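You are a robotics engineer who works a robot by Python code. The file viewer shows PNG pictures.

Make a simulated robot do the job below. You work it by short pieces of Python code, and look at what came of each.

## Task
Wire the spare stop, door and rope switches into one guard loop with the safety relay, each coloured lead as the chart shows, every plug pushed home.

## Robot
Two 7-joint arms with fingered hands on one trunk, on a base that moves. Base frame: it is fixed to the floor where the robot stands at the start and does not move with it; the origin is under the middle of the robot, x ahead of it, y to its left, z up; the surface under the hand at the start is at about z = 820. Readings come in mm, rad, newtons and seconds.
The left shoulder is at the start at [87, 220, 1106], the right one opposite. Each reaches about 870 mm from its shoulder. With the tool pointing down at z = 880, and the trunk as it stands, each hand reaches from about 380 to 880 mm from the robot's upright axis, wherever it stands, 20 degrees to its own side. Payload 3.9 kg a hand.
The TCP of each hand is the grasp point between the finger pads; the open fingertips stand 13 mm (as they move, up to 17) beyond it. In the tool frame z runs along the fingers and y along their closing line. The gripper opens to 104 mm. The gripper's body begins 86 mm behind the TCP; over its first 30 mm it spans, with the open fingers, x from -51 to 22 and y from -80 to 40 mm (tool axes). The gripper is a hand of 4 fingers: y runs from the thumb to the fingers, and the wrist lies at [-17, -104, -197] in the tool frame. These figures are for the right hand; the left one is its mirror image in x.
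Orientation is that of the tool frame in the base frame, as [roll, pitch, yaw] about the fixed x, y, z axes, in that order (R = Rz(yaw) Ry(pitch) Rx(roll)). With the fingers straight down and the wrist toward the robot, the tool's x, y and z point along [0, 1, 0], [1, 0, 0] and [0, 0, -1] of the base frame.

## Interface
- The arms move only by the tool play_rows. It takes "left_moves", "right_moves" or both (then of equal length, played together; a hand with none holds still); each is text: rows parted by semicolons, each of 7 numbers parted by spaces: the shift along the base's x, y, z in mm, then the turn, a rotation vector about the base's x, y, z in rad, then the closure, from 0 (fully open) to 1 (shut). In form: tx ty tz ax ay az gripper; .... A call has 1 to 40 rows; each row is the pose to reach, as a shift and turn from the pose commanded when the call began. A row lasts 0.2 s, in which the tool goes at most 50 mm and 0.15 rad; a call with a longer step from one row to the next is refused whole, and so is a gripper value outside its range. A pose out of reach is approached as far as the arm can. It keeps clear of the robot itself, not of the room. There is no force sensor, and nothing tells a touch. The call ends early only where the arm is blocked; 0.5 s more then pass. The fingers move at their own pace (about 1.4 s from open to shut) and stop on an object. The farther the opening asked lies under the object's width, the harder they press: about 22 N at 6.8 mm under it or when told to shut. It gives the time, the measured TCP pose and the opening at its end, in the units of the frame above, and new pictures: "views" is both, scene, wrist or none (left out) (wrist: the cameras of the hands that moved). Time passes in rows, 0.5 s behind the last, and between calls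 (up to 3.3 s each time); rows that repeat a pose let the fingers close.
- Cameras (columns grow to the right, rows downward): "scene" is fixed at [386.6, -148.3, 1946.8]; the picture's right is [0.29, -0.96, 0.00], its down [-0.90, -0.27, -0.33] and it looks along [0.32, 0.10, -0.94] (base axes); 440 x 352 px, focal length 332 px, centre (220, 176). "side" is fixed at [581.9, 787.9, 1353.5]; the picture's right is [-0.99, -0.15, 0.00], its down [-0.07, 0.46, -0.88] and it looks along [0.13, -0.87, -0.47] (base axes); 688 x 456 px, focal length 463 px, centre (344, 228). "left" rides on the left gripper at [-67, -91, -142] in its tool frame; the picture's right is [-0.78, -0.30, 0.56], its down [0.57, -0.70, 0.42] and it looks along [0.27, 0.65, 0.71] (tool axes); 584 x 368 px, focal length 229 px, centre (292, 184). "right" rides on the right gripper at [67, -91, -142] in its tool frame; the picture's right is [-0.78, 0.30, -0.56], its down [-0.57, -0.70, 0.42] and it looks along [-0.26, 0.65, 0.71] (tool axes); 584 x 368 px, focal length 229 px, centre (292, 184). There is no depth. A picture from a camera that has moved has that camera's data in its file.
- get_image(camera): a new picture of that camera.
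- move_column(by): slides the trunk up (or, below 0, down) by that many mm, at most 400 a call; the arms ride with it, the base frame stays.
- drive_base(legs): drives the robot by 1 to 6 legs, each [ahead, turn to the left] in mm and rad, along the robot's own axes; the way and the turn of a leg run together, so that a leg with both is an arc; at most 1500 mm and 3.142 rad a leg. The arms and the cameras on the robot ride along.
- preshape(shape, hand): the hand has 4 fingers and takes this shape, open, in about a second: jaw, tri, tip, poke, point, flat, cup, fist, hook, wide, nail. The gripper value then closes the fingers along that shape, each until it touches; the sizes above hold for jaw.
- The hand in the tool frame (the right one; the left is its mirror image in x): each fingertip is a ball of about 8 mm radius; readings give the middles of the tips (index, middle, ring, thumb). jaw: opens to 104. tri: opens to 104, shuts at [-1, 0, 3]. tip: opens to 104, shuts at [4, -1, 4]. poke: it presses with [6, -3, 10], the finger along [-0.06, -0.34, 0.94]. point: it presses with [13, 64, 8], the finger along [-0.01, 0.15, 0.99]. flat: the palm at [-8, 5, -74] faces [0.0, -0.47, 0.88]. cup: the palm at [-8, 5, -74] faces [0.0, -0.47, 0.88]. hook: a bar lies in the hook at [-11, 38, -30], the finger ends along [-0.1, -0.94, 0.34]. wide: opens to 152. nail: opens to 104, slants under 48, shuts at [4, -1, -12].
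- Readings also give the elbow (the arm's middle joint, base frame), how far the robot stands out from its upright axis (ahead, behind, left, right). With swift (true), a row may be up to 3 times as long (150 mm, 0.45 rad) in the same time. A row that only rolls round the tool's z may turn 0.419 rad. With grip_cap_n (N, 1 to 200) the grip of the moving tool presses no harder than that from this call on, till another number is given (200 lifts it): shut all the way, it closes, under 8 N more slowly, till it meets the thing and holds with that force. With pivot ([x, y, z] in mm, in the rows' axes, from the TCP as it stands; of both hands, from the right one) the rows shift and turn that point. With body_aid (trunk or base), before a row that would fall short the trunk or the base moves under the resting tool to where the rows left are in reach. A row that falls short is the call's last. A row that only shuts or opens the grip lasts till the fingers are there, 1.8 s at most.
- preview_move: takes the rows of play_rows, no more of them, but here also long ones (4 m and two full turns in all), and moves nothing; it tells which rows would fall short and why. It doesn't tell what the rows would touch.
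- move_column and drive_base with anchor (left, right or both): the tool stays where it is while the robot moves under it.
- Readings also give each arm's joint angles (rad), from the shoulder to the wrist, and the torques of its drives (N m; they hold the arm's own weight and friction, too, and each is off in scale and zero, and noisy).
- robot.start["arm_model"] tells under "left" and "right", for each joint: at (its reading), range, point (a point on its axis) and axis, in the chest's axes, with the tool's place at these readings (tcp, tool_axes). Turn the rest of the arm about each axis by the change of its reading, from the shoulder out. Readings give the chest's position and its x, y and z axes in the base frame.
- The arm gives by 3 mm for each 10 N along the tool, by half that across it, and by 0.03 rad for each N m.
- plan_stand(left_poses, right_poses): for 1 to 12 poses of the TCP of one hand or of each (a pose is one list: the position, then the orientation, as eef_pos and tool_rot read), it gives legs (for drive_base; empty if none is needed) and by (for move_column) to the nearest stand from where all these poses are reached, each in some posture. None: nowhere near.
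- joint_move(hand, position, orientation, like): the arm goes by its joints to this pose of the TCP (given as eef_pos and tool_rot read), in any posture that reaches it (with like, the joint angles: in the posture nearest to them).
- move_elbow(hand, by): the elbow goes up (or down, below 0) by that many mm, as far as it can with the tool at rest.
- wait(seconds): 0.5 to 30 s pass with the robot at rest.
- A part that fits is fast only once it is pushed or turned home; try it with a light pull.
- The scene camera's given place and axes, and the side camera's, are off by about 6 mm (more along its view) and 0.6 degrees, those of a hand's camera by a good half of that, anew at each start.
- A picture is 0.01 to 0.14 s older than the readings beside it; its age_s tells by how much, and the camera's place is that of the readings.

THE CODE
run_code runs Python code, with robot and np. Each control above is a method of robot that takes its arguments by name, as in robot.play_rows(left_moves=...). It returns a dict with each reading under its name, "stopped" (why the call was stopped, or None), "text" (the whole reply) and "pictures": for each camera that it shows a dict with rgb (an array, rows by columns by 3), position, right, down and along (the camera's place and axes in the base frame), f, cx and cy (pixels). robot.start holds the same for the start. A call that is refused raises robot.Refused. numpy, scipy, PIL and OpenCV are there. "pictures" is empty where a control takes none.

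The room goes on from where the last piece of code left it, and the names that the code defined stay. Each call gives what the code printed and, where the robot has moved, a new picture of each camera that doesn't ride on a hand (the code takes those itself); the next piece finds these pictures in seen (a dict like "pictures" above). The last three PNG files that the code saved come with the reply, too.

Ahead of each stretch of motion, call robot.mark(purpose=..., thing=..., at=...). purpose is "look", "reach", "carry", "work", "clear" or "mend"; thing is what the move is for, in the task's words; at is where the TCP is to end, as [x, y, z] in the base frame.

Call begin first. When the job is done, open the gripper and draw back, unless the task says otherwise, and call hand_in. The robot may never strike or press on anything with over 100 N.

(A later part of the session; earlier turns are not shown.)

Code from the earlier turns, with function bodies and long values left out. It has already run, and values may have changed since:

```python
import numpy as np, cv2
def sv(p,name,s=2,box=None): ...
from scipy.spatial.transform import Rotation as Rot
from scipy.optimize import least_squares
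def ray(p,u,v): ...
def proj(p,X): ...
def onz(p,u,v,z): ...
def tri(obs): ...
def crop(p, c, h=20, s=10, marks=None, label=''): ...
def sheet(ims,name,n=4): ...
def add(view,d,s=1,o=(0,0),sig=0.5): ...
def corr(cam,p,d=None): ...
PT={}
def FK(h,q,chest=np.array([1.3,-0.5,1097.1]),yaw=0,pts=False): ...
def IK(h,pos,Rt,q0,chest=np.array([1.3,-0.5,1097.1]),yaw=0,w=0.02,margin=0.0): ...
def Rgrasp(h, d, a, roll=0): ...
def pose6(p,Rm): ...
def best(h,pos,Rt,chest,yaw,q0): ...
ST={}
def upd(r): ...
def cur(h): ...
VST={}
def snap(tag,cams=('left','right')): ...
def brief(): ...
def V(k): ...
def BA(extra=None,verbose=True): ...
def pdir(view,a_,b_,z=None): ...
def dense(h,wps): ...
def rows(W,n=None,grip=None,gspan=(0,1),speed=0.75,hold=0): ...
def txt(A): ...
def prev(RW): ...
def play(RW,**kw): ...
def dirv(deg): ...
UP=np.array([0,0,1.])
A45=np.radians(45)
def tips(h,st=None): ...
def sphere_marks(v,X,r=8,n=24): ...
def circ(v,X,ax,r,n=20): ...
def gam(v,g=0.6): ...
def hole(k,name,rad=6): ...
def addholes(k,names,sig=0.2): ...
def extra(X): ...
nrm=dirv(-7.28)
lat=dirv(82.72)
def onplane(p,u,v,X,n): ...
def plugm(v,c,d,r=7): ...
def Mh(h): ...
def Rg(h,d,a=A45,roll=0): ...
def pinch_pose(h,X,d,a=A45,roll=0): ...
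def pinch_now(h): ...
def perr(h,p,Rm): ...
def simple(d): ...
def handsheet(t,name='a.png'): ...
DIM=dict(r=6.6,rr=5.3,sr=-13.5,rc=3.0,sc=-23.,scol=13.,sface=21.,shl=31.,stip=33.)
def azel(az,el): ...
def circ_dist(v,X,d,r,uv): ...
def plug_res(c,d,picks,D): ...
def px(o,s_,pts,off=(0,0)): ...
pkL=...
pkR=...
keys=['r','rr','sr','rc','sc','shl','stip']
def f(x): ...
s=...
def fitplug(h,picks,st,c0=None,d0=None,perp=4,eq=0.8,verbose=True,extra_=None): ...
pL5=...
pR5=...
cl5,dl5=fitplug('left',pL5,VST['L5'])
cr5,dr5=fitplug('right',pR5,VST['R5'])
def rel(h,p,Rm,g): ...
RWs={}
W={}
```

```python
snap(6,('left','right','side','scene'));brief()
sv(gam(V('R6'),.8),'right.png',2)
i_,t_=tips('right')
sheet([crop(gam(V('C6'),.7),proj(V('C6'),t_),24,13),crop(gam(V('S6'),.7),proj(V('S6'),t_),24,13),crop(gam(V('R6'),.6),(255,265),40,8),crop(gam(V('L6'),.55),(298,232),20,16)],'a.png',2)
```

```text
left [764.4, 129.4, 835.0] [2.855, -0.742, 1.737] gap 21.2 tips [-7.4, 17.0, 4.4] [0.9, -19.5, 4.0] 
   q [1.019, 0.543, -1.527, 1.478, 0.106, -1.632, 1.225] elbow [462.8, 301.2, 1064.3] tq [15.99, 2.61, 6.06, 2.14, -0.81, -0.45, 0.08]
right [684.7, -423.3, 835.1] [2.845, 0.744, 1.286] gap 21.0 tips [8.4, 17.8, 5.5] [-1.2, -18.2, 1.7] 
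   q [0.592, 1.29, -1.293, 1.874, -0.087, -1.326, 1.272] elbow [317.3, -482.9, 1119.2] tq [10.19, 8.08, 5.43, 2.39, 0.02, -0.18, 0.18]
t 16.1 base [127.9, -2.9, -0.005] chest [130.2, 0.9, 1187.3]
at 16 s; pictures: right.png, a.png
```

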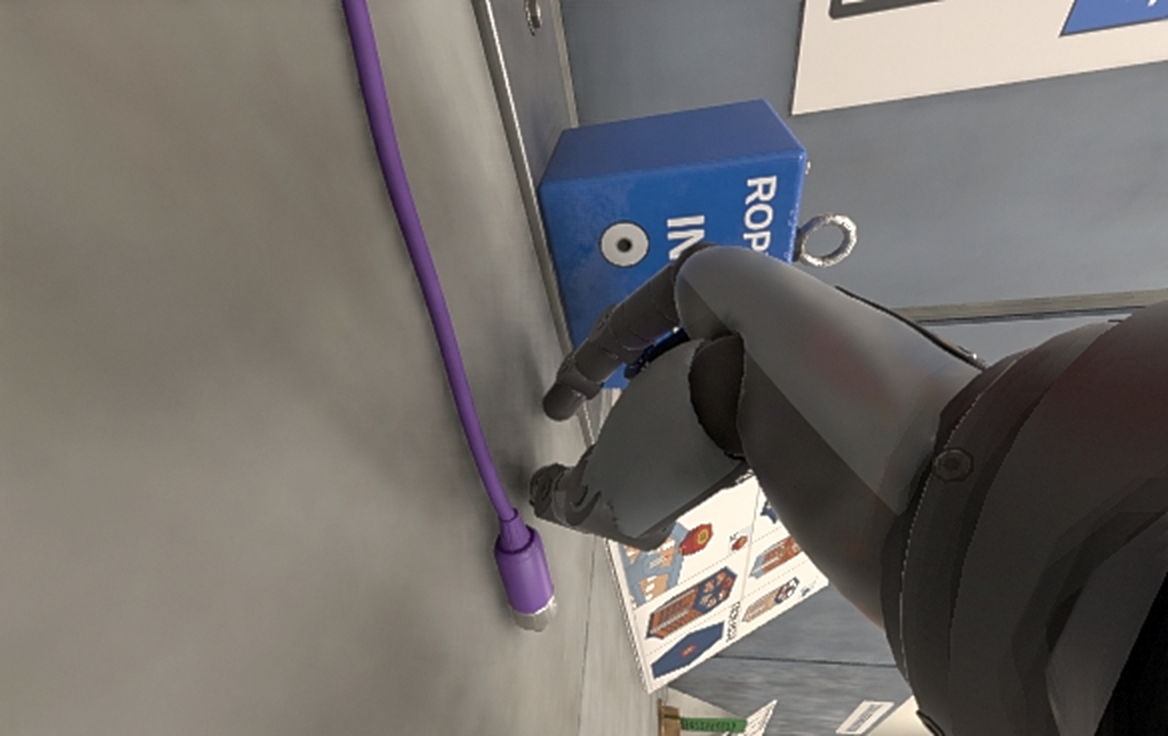

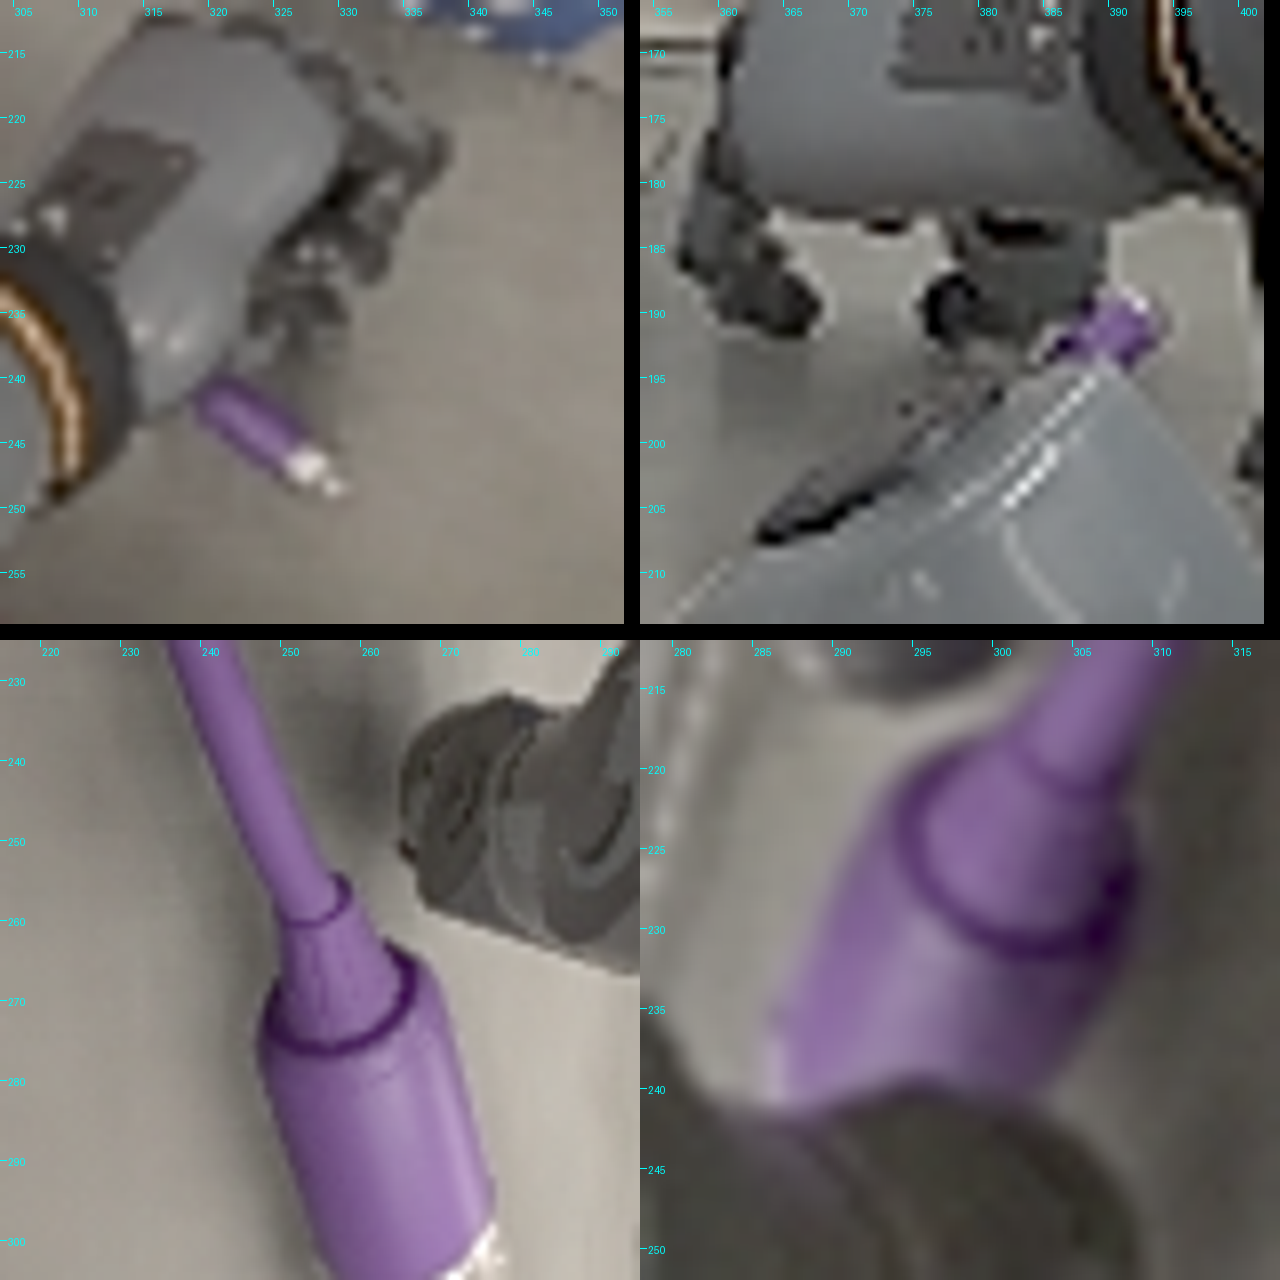

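```python
ZP=827.0
def fittable(picks,c0,az0,z=None,sz=0.4):
    def f(x): return np.array(plug_res(x[:3],azel(x[3],0),picks,DIM)+[(x[2]-(z or ZP))/sz])
    s=least_squares(f,np.r_[c0,np.radians(az0)],loss='soft_l1');print('c',s.x[:3],'az',round(np.degrees(s.x[3]),1),'cost',round(s.cost,1),s.fun.round(1))
    return s.x[:3],azel(s.x[3],0)
pR6=[('R6','ring',[(249,272.5),(256.25,276.25),(263.1,273.1),(266.25,267.5)],.4),('R6','cone',[(251.25,260.25),(256.25,259.4),(258.1,256.25)],.4),('R6','sil',[(247.5,278.1),(254,303.1),(269.4,268.1),(276.9,294.4)],.4),('R6','col',[(276.25,298.1),(271.25,304)],.5),('C6','shl',[(329.8,248.5)],.5),('C6',0,[(323.6,243.5)],.5)]
pL6=[('L6','ring',[(294.6,223.6),(297.1,228.6),(303,231.06),(306.4,229.8),(297.7,219.8)],.3),('L6','cone',[(301.1,218.6),(305.2,221.7),(307.7,220.75)],.3),('L6','sil',[(292.06,223.9),(286.1,236.06),(308.3,232.3),(303,240.1)],.3),('L6','col',[(287.06,239.5)],.5),('S6','shl',[(290,319.6)],.5)]
cr,dr=fittable(pR6,[636,-418,827],-112,sz=3)
cl,dl=fittable(pL6,[765,134,827],80,sz=3)
print(pinch_now('left'),tips('left'))
```

```text
c [ 635.24 -413.12  827.64] az -111.4 cost 6.2 [-0.6  0.2 -0.1  0.1  0.   0.1 -0.4 -0.2  3.8 -0.4  1.4  0.6 -0.9  1.2 -0.3 -1.2 -1.   0.2]
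c [765.29 135.98 827.62] az 78.1 cost 4.2 [ 0.7 -0.6  0.  -0.1 -2.7  1.  -0.5  0.1 -1.   0.7  0.6 -0.7 -0.5 -0.6 -0.3  0.2]
[765.46 129.17 829.52] (array([782.68, 126.53, 830.43]), array([745.91, 133.38, 828.72]))
at 16 s; pictures: none, as the robot has not moved
```

```python
ZP=827.6
g=cr-4.5*dr;g[2]=829.8
pr,Rr=pinch_pose('right',g,dr);p0,R0=cur('right')
RW=rows({'right':[(p0+[-3,0,19],R0),(pr+[5,0,21],Rr),(pr,Rr)]},n=9,grip=0.75,gspan=(0.1,0.5))
n=len(RW['right']);RW['left']=np.array([[0,0,-0.5,0,0,0,0.84],[0,0,-1,0,0,0,0.9]]+[[0,0,-1,0,0,0,1]]*(n-2),float)
robot.mark(purpose='mend',thing='purple lead: grip the right plug anew',at=[float(v) for v in pr])
play(RW);snap(7,('left','right','side'));brief()
print(perr('right',pr,Rr),tips('right'),tips('left'))
handsheet(7)
```

```text
left [765.2, 131.4, 834.5] [2.842, -0.738, 1.743] gap 13.1 tips [-8.5, 10.4, 2.9] [3.9, -10.9, 1.7] 
   q [1.016, 0.543, -1.529, 1.475, 0.096, -1.628, 1.234] elbow [464.4, 300.7, 1064.4] tq [14.62, 3.63, 5.83, 2.32, -0.5, -0.52, -0.02]
right [635.6, -410.4, 835.3] [2.847, 0.735, 0.848] gap 23.3 tips [7.9, 19.3, 4.9] [-1.7, -21.0, 2.9] 
   q [0.597, 1.121, -1.223, 1.866, 0.115, -1.806, 1.386] elbow [340.2, -458.5, 1082.4] tq [11.67, 7.16, 4.89, 2.58, -0.29, -0.37, 0.16]
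t 18.4 base [127.9, -2.9, -0.005] chest [129.3, -0.0, 1187.6]
(array([-0.7 , -1.21, -0.02]), array([ 3.4, -6.4,  0.1])) (array([ 654.8 , -418.7 ,  830.68]), array([ 616.39, -403.07,  829.86])) (array([776.94, 126.86, 829.  ]), array([754.38, 135.75, 833.54]))
at 18 s; pictures: scene, side, a.png
```

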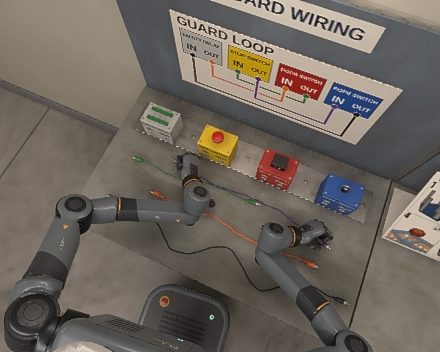

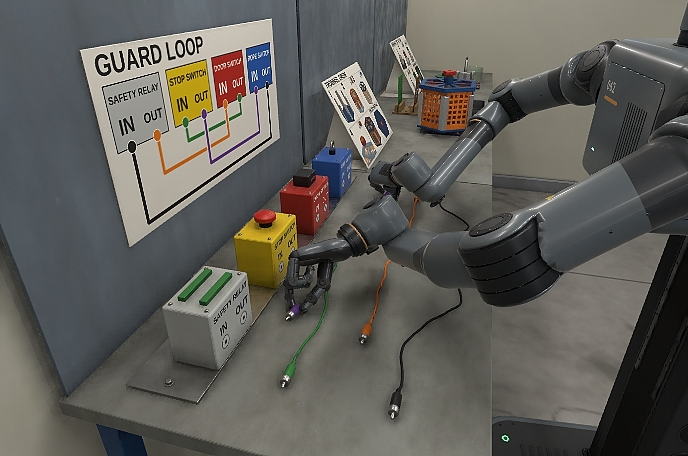

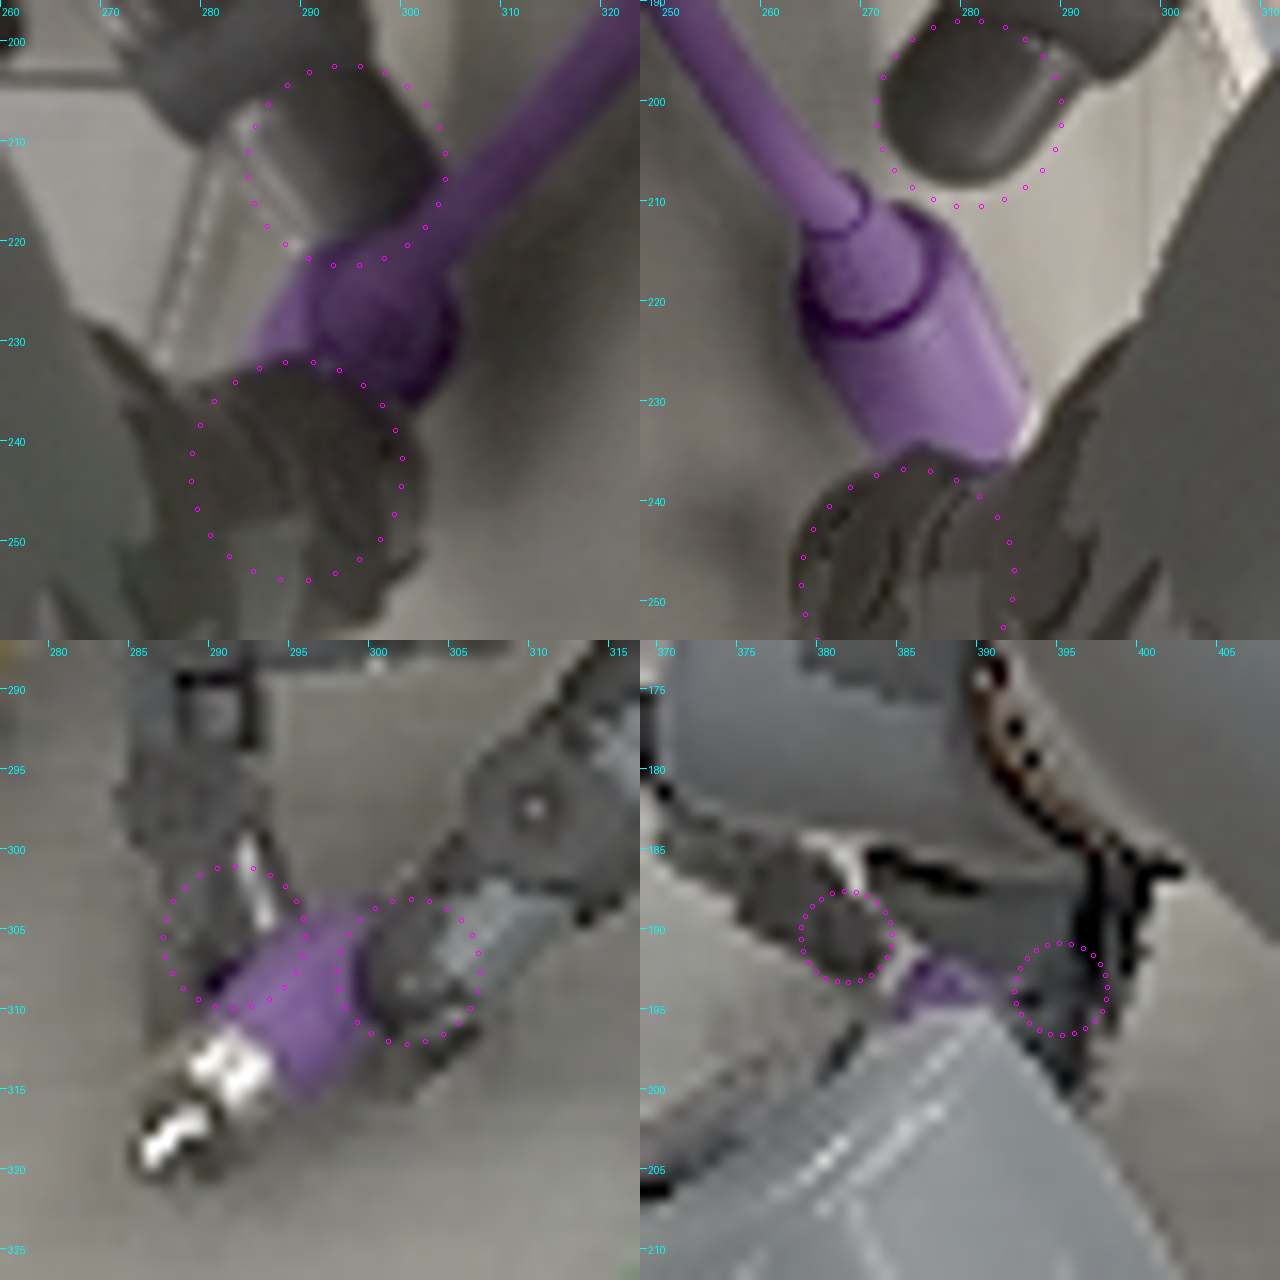

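```python
ROLL={'left':np.radians(7),'right':np.radians(-7)}
pR7=[('R7','ring',px((248,190),10,[(808,295),(860,330),(910,310),(938,260),(915,213)],(640,0)),.4),('R7','cone',px((248,190),10,[(815,233),(850,228),(866,200)],(640,0)),.4),('R7','sil',px((248,190),10,[(797,315),(870,450),(960,232),(1030,395)],(640,0)),.4),('R7','col',px((248,190),10,[(1025,420),(1010,452)],(640,0)),.5)]
cr,dr=fittable(pR7,cr,-111.4)
g=cr-4.5*dr;g[2]=829.6
pr,Rr=pinch_pose('right',g,dr,roll=ROLL['right']);e=np.array(rel('right',pr,Rr,0.82));print(e)
A=np.array([e*[.5,.5,.5,.5,.5,.5,0]+[0,0,0,0,0,0,0.78],e,np.r_[e[:6],0.9],np.r_[e[:6],1]])
robot.mark(purpose='reach',thing='purple lead, right plug',at=[float(v) for v in pr])
play({'right':A});snap(8,('left','right','side'));brief()
print(perr('right',pr,Rr),tips('right'),tips('left'))
handsheet(8)
```

```text
c [ 634.8  -411.51  827.59] az -111.8 cost 2.2 [-0.4  0.4  0.   0.2  0.5  0.8 -0.  -0.9 -1.2  0.8  1.  -0.2 -0.3 -0.2 -0. ]
[ 0.92  2.57 -0.17  0.04  0.12 -0.01  0.82]
left [764.7, 131.4, 834.5] [2.842, -0.738, 1.743] gap 13.2 tips [-8.1, 11.2, 3.0] [1.6, -11.3, 0.5] 
   q [1.016, 0.545, -1.529, 1.477, 0.096, -1.628, 1.234] elbow [464.4, 300.7, 1064.4] tq [14.89, 3.46, 5.77, 2.38, -0.58, -0.36, 0.05]
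right [636.1, -409.3, 835.6] [3.01, 0.779, 0.954] gap 11.9 tips [8.4, 9.1, 3.2] [-3.6, -8.9, 0.2] 
   q [0.621, 1.11, -1.19, 1.85, 0.227, -1.806, 1.279] elbow [347.6, -453.8, 1083.1] tq [11.85, 5.59, 5.06, 3.21, -0.01, 0.07, 0.19]
t 20.3 base [127.9, -2.9, -0.005] chest [129.2, -0.4, 1187.5]
(array([-0.42, -1.47,  0.47]), array([-2.4,  0. ,  1.2])) (array([ 646.46, -411.02,  828.29]), array([ 626.89, -407.08,  837.16])) (array([777.19, 127.19, 829.38]), array([753.57, 133.27, 832.76]))
at 20 s; pictures: scene, side, a.png
```

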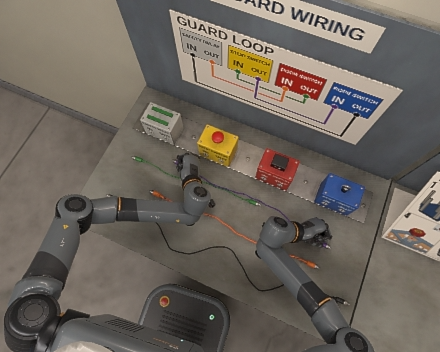

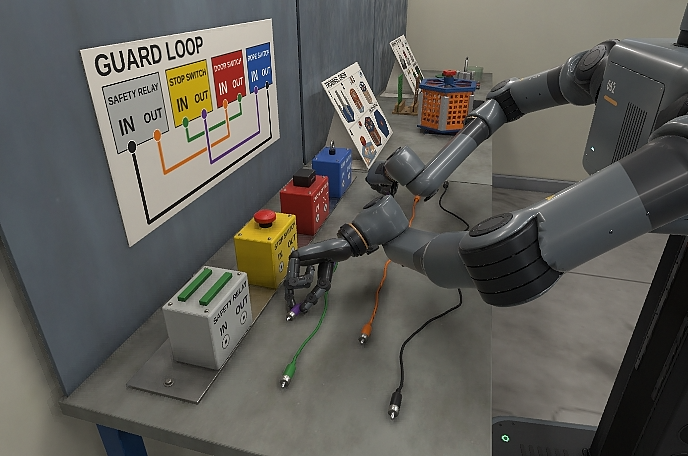

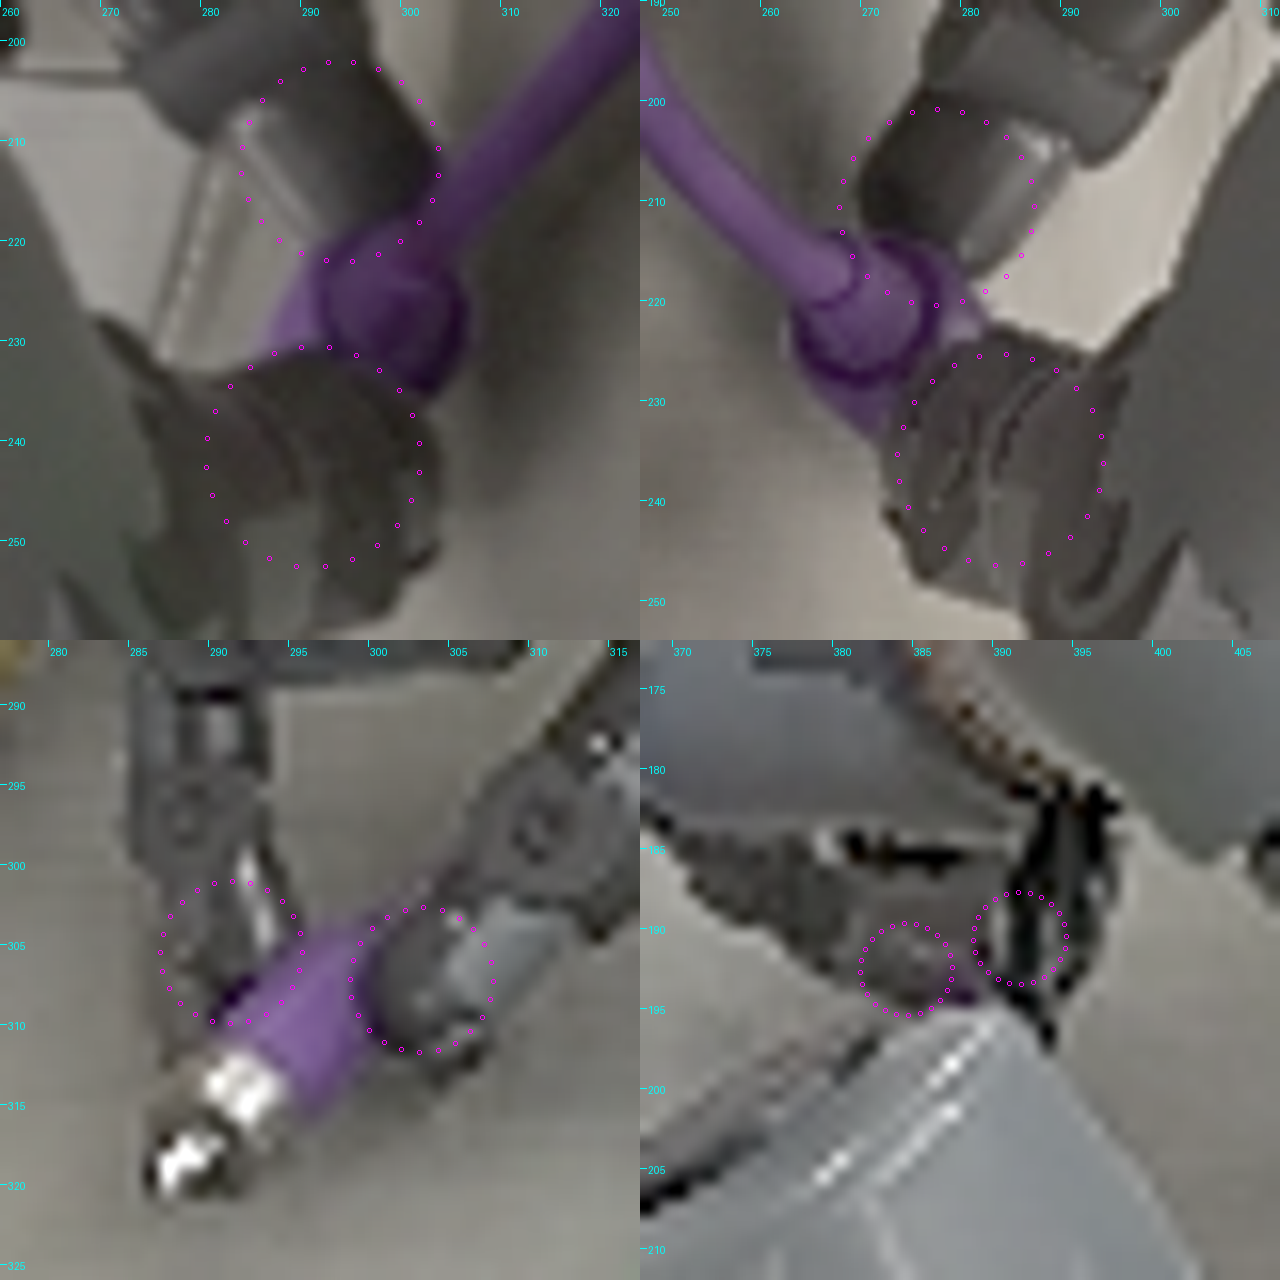

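```python
g=cr-4.5*dr;g[2]=828.8
pr,Rr=pinch_pose('right',g,dirv(-111),roll=np.radians(1));e=np.array(rel('right',pr,Rr,0.79));print(e)
A=np.array([[0,0,0,0,0,0,0.79],np.r_[e[:6]*.5,0.79],e])
robot.mark(purpose='mend',thing='purple lead: seat the right plug deeper in the pinch',at=[float(v) for v in pr])
play({'right':A},grip_cap_n=6);snap(9,('right',));brief()
print(perr('right',pr,Rr),tips('right'))
v=V('R9');i_,t_=tips('right');crop(gam(v),(280,222),32,12,sphere_marks(v,i_)+sphere_marks(v,t_)+plugm(v,cr,dr)).save('a.png')
```

```text
[-0.3   1.74 -1.29 -0.05 -0.13  0.01  0.79]
left [763.9, 130.6, 833.9] [2.845, -0.74, 1.743] gap 12.7 tips [-7.7, 9.9, 2.8] [0.0, -12.0, 2.9] 
   q [1.016, 0.545, -1.529, 1.477, 0.098, -1.63, 1.232] elbow [464.4, 300.7, 1064.4] tq [14.78, 3.45, 5.65, 2.62, -0.56, -0.27, 0.07]
right [635.6, -406.1, 833.1] [2.828, 0.736, 0.839] gap 22.2 tips [8.0, 14.0, 3.7] [-3.3, -14.2, 1.0] 
   q [0.59, 1.105, -1.225, 1.859, 0.089, -1.813, 1.389] elbow [339.1, -455.8, 1077.8] tq [11.98, 6.77, 5.37, 3.17, -0.45, 0.34, 0.23]
t 21.9 base [127.8, -2.9, -0.005] chest [129.0, -0.4, 1187.5]
(array([-0.2 ,  1.46, -1.21]), array([-0.4, -0. , -2.8])) (array([ 650.68, -410.95,  828.32]), array([ 621.75, -401.76,  831.36]))
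at 22 s; pictures: scene, side, a.png
```

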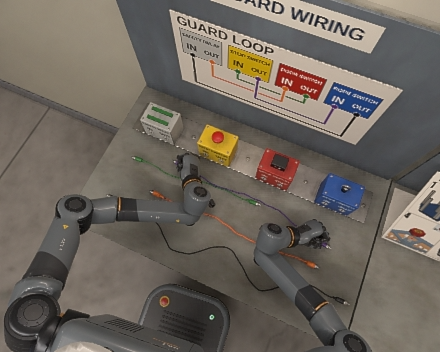

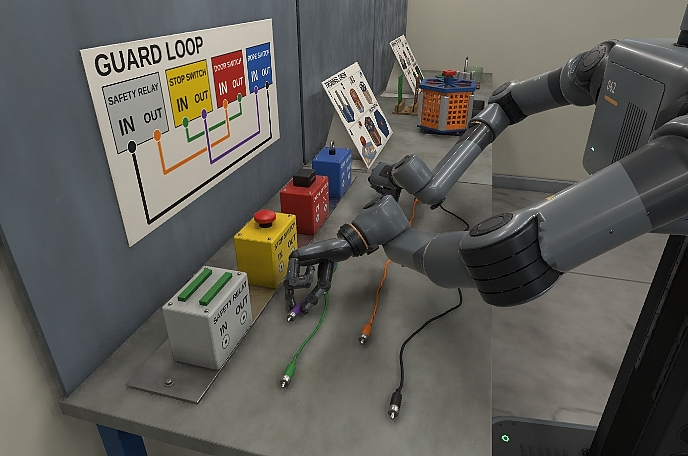

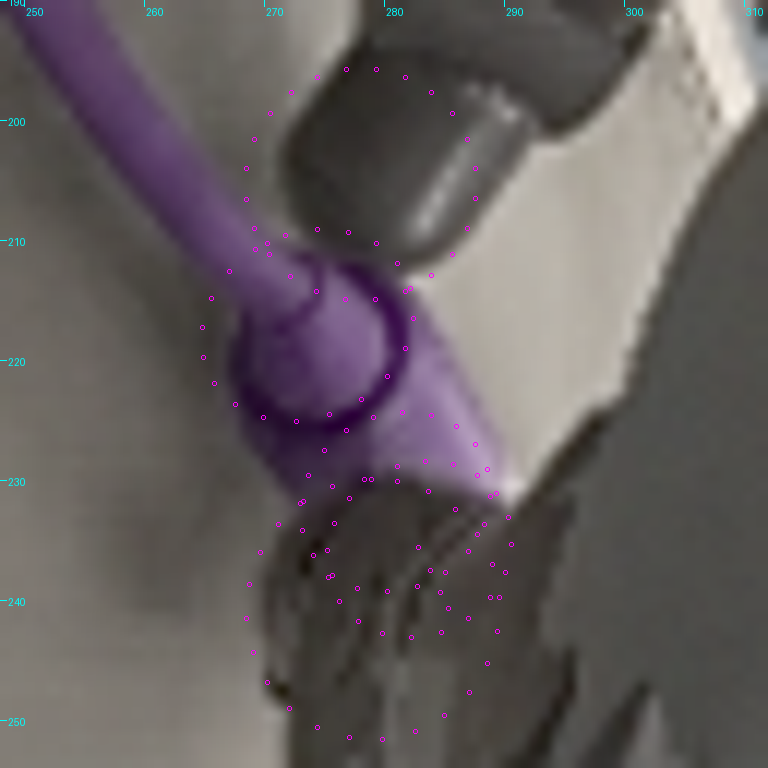

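```python
robot.mark(purpose='reach',thing='purple lead, right plug',at=[float(v) for v in pr])
play({'right':np.array([[0,0,0,0,0,0,1.]])},grip_cap_n=6);snap(10,('right',));brief()
v=V('R10');i_,t_=tips('right');im1=crop(gam(v),(280,222),32,10,sphere_marks(v,i_)+sphere_marks(v,t_));print(tips('right'),np.linalg.norm(i_-t_))
im1.save('b.png')
if np.linalg.norm(i_-t_)>23.5 and ST['right_finger_gap']<17:
    robot.mark(purpose='carry',thing='purple lead plugs',at=[760,130,856])
    A=np.array([[0,0,3,0,0,0,1],[0,0,9,0,0,0,1],[-1,0,16,0,0,0,1],[-2,0,22,0,0,0,1]],float)
    play({'left':A,'right':A});snap(11,('left','right','side','scene'));brief();handsheet(11)
```

```text
left [763.9, 130.6, 833.9] [2.844, -0.739, 1.742] gap 12.8 tips [-7.7, 9.9, 2.8] [0.5, -12.3, 2.1] 
   q [1.016, 0.543, -1.529, 1.477, 0.098, -1.628, 1.234] elbow [464.4, 300.7, 1064.4] tq [14.94, 3.52, 5.8, 2.56, -0.62, -0.32, 0.09]
right [636.3, -406.6, 834.8] [2.826, 0.737, 0.839] gap 9.6 tips [7.9, 13.7, 3.6] [-1.5, -13.0, 3.1] 
   q [0.592, 1.107, -1.225, 1.859, 0.089, -1.813, 1.389] elbow [339.1, -455.9, 1076.0] tq [10.63, 6.34, 4.6, 2.86, -0.06, 0.39, 0.29]
t 22.8 base [127.9, -2.9, -0.005] chest [129.0, -0.1, 1187.5]
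(array([ 651.1 , -411.28,  830.11]), array([ 623.94, -403.3 ,  830.64])) 28.31077533378416
left [763.9, 132.0, 854.0] [2.849, -0.741, 1.742] gap 15.2 tips [-8.0, 10.3, 2.6] [-1.4, -12.6, 2.0] 
   q [1.042, 0.576, -1.52, 1.539, 0.126, -1.663, 1.218] elbow [466.9, 307.2, 1074.0] tq [17.41, 3.09, 6.96, 2.57, -1.34, -0.62, 0.01]
right [633.8, -407.3, 851.4] [2.835, 0.737, 0.849] gap 11.1 tips [8.2, 12.9, 4.1] [-1.5, -13.0, 3.1] 
   q [0.604, 1.147, -1.211, 1.916, 0.117, -1.833, 1.374] elbow [336.7, -463.3, 1087.7] tq [14.33, 7.54, 6.36, 3.21, -1.18, -0.94, 0.08]
t 24.1 base [127.9, -2.9, -0.005] chest [129.0, -0.2, 1187.3]
at 24 s; pictures: scene, side, b.png, a.png
```

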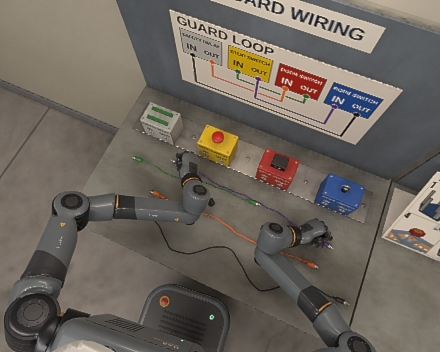

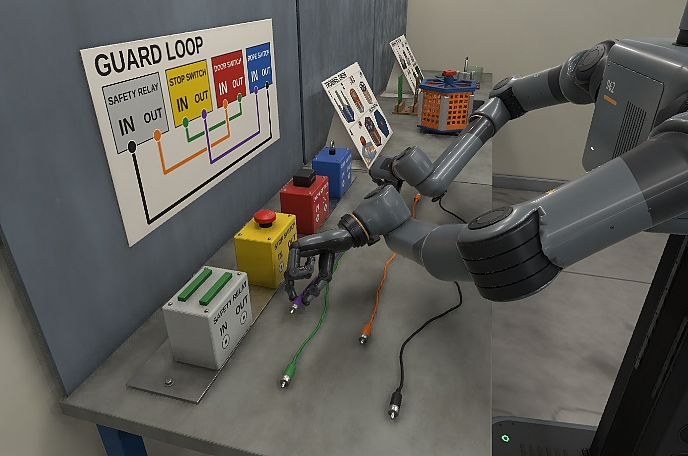

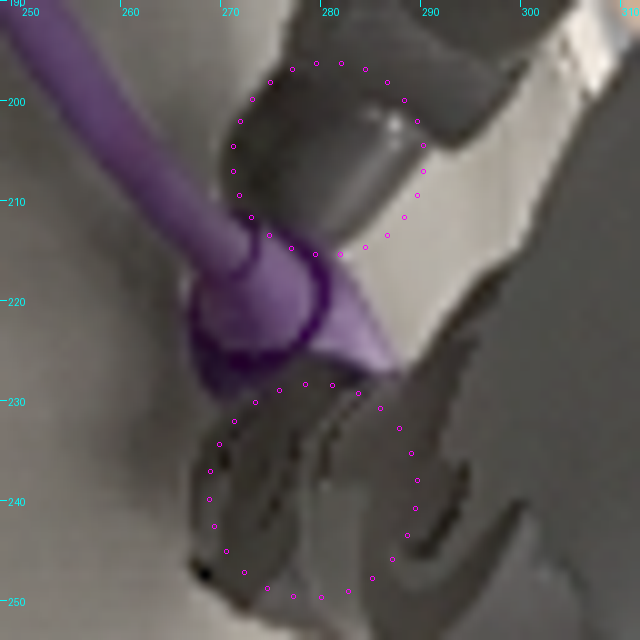

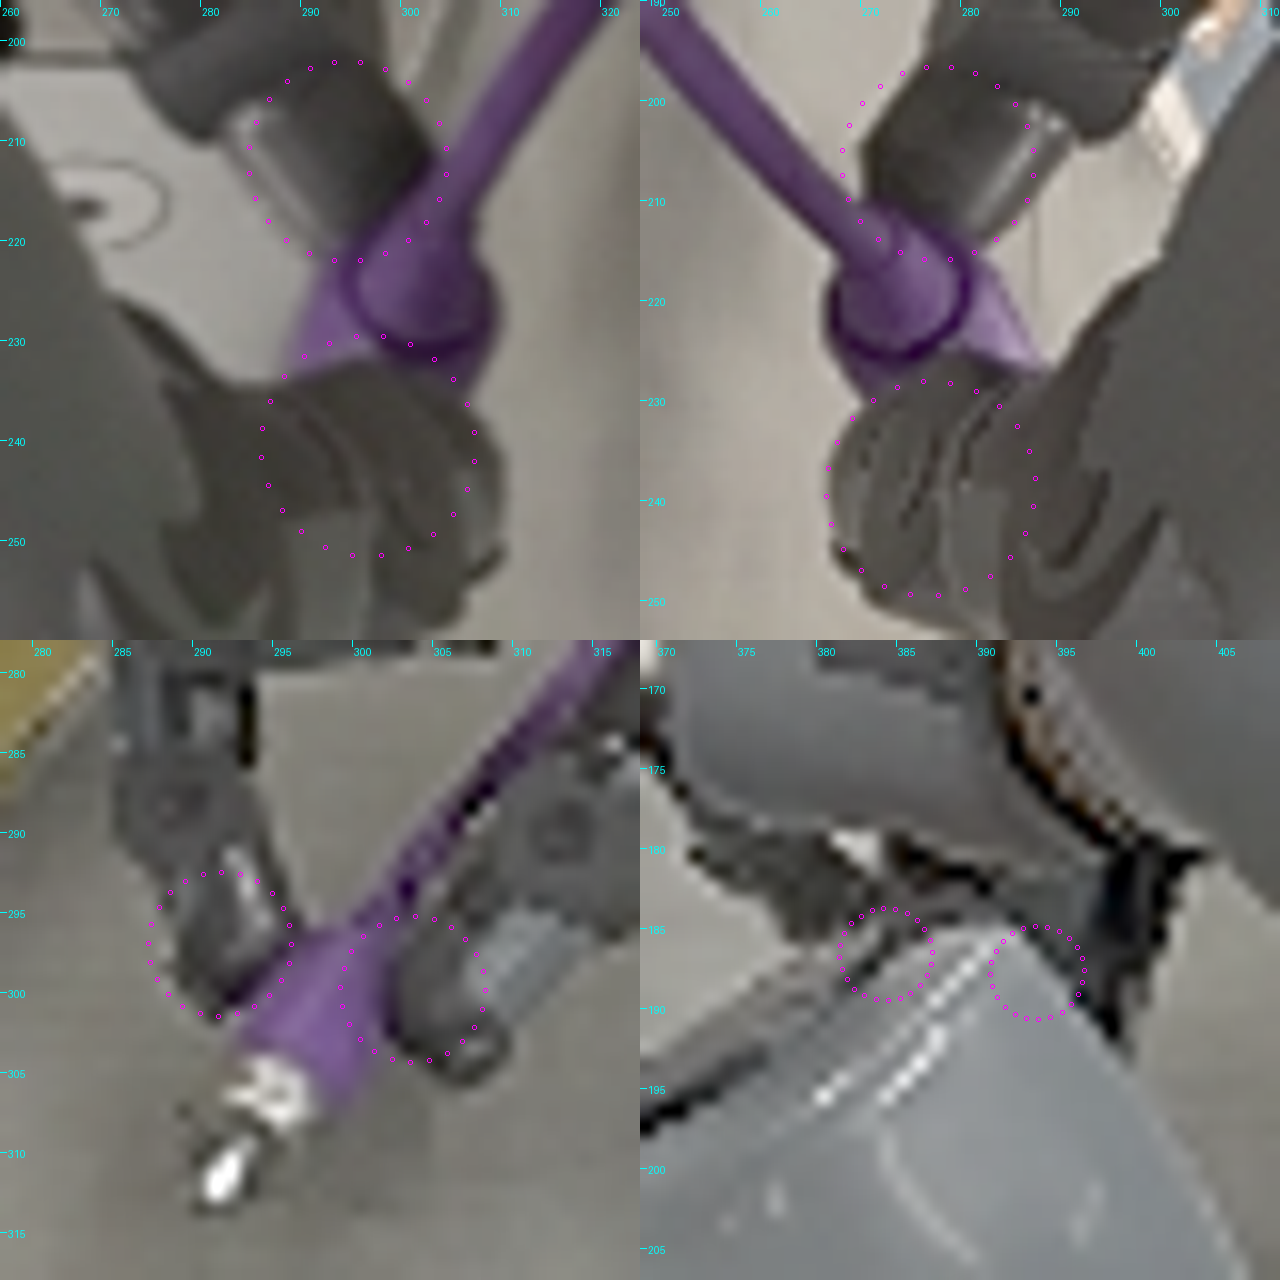

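```python
def az_of(d): return np.degrees(np.arctan2(d[1],d[0]))
def carry_wps(h,sock,az0,back=55,top=150,out=110,azc=0):
    X0=pinch_now(h);X3=PT[sock]-nrm*back+2.5*UP;az1=-7.28+azc
    def dist(X): return (PT[sock]-X)@nrm
    X1=X0+(X3-X0)@lat*lat*0.25-nrm*(max(out,dist(X0))-dist(X0))*0.6+UP*top*0.65
    X2=X3+(X0-X3)@lat*lat*0.2-nrm*(out-back);X2[2]=X0[2]+top
    X25=X3-nrm*(out-back)*0.55+UP*40
    return [pinch_pose(h,X1,dirv(az0+(az1-az0)*0.3)),pinch_pose(h,X2,dirv(az0+(az1-az0)*0.8)),pinch_pose(h,X25,dirv(az1)),pinch_pose(h,X3,dirv(az1))]
W={'left':carry_wps('left','stopOUT',79),'right':carry_wps('right','ropeIN',-111,azc=-5)}
for h in W: print([w[0].round() for w in W[h]])
RW=rows(W,speed=0.7);prev(RW)
```

```text
[array([730., 103., 951.]), array([ 702.,   32., 1004.]), array([724.,   2., 908.]), array([754.,  -1., 868.])]
[array([ 635., -399.,  949.]), array([ 650., -380., 1001.]), array([ 676., -376.,  907.]), array([ 706., -380.,  867.])]
24 rows: every row is in reach
left fingertips at the last pose, as now bent (base frame): [[749.0, -15.0, 862.0], [719.0, 9.0, 915.0], [729.0, 16.0, 932.0], [751.0, 11.0, 862.0]]
right fingertips at the last pose, as now bent (base frame): [[708.0, -366.0, 864.0], [675.0, -381.0, 913.0], [680.0, -391.0, 931.0], [704.0, -393.0, 866.0]]
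at 24 s; pictures: scene, side
```

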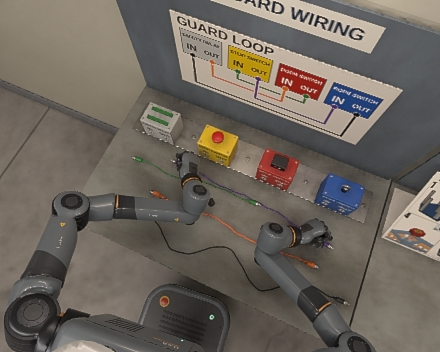

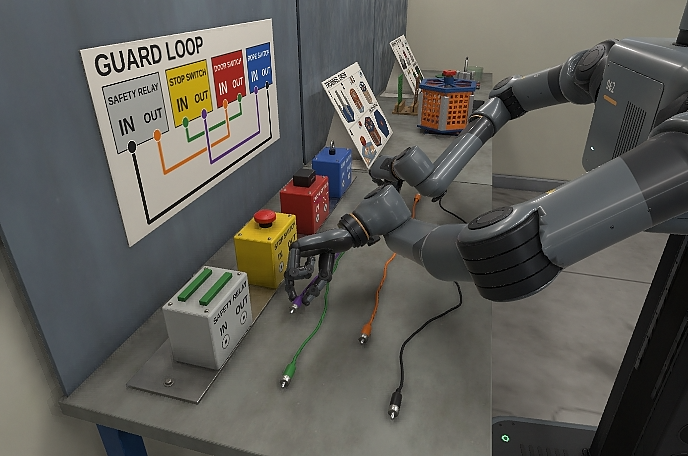

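```python
robot.mark(purpose='carry',thing='purple lead to stop switch OUT and rope switch IN',at=[float(v) for v in W['left'][-1][0]])
play(RW,grip_cap_n=200);snap(12,('left','right','side','scene'));brief()
for h in W: print(h,perr(h,*W[h][-1]),tips(h))
sv(gam(V('L12'),.8),'left.png',2);sv(gam(V('R12'),.8),'right.png',2);handsheet(12)
```

```text
left [751.2, -2.1, 867.4] [2.848, -0.734, 0.235] gap 11.4 tips [-8.0, 10.3, 2.6] [1.5, -12.3, 2.4] 
   q [0.915, 0.901, -1.408, 1.705, -0.122, -0.176, 0.515] elbow [422.5, 398.4, 1082.8] tq [15.81, 5.42, 7.83, 3.8, -0.44, 0.05, 0.06]
right [705.6, -378.4, 868.8] [2.846, 0.744, 2.575] gap 8.8 tips [7.7, 10.8, 4.2] [0.5, -11.8, 2.6] 
   q [0.007, 1.438, -0.592, 1.759, 0.07, 0.229, 0.26] elbow [222.8, -510.7, 1129.5] tq [10.07, 10.41, 7.47, 2.67, 0.14, 0.46, 0.06]
t 30.1 base [127.9, -2.9, -0.005] chest [130.2, -0.8, 1183.5]
left (array([-2.36, -0.66, -0.16]), array([-1. ,  6.4,  1.1])) (array([747.57, -13.88, 862.41]), array([753.52,   9.85, 864.06]))
right (array([-0.06,  1.59,  1.36]), array([ 1.6, -3.6, -1.9])) (array([ 707.52, -365.93,  862.94]), array([ 703.02, -389.24,  864.1 ]))
at 30 s; pictures: scene, side, left.png, right.png, a.png
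```

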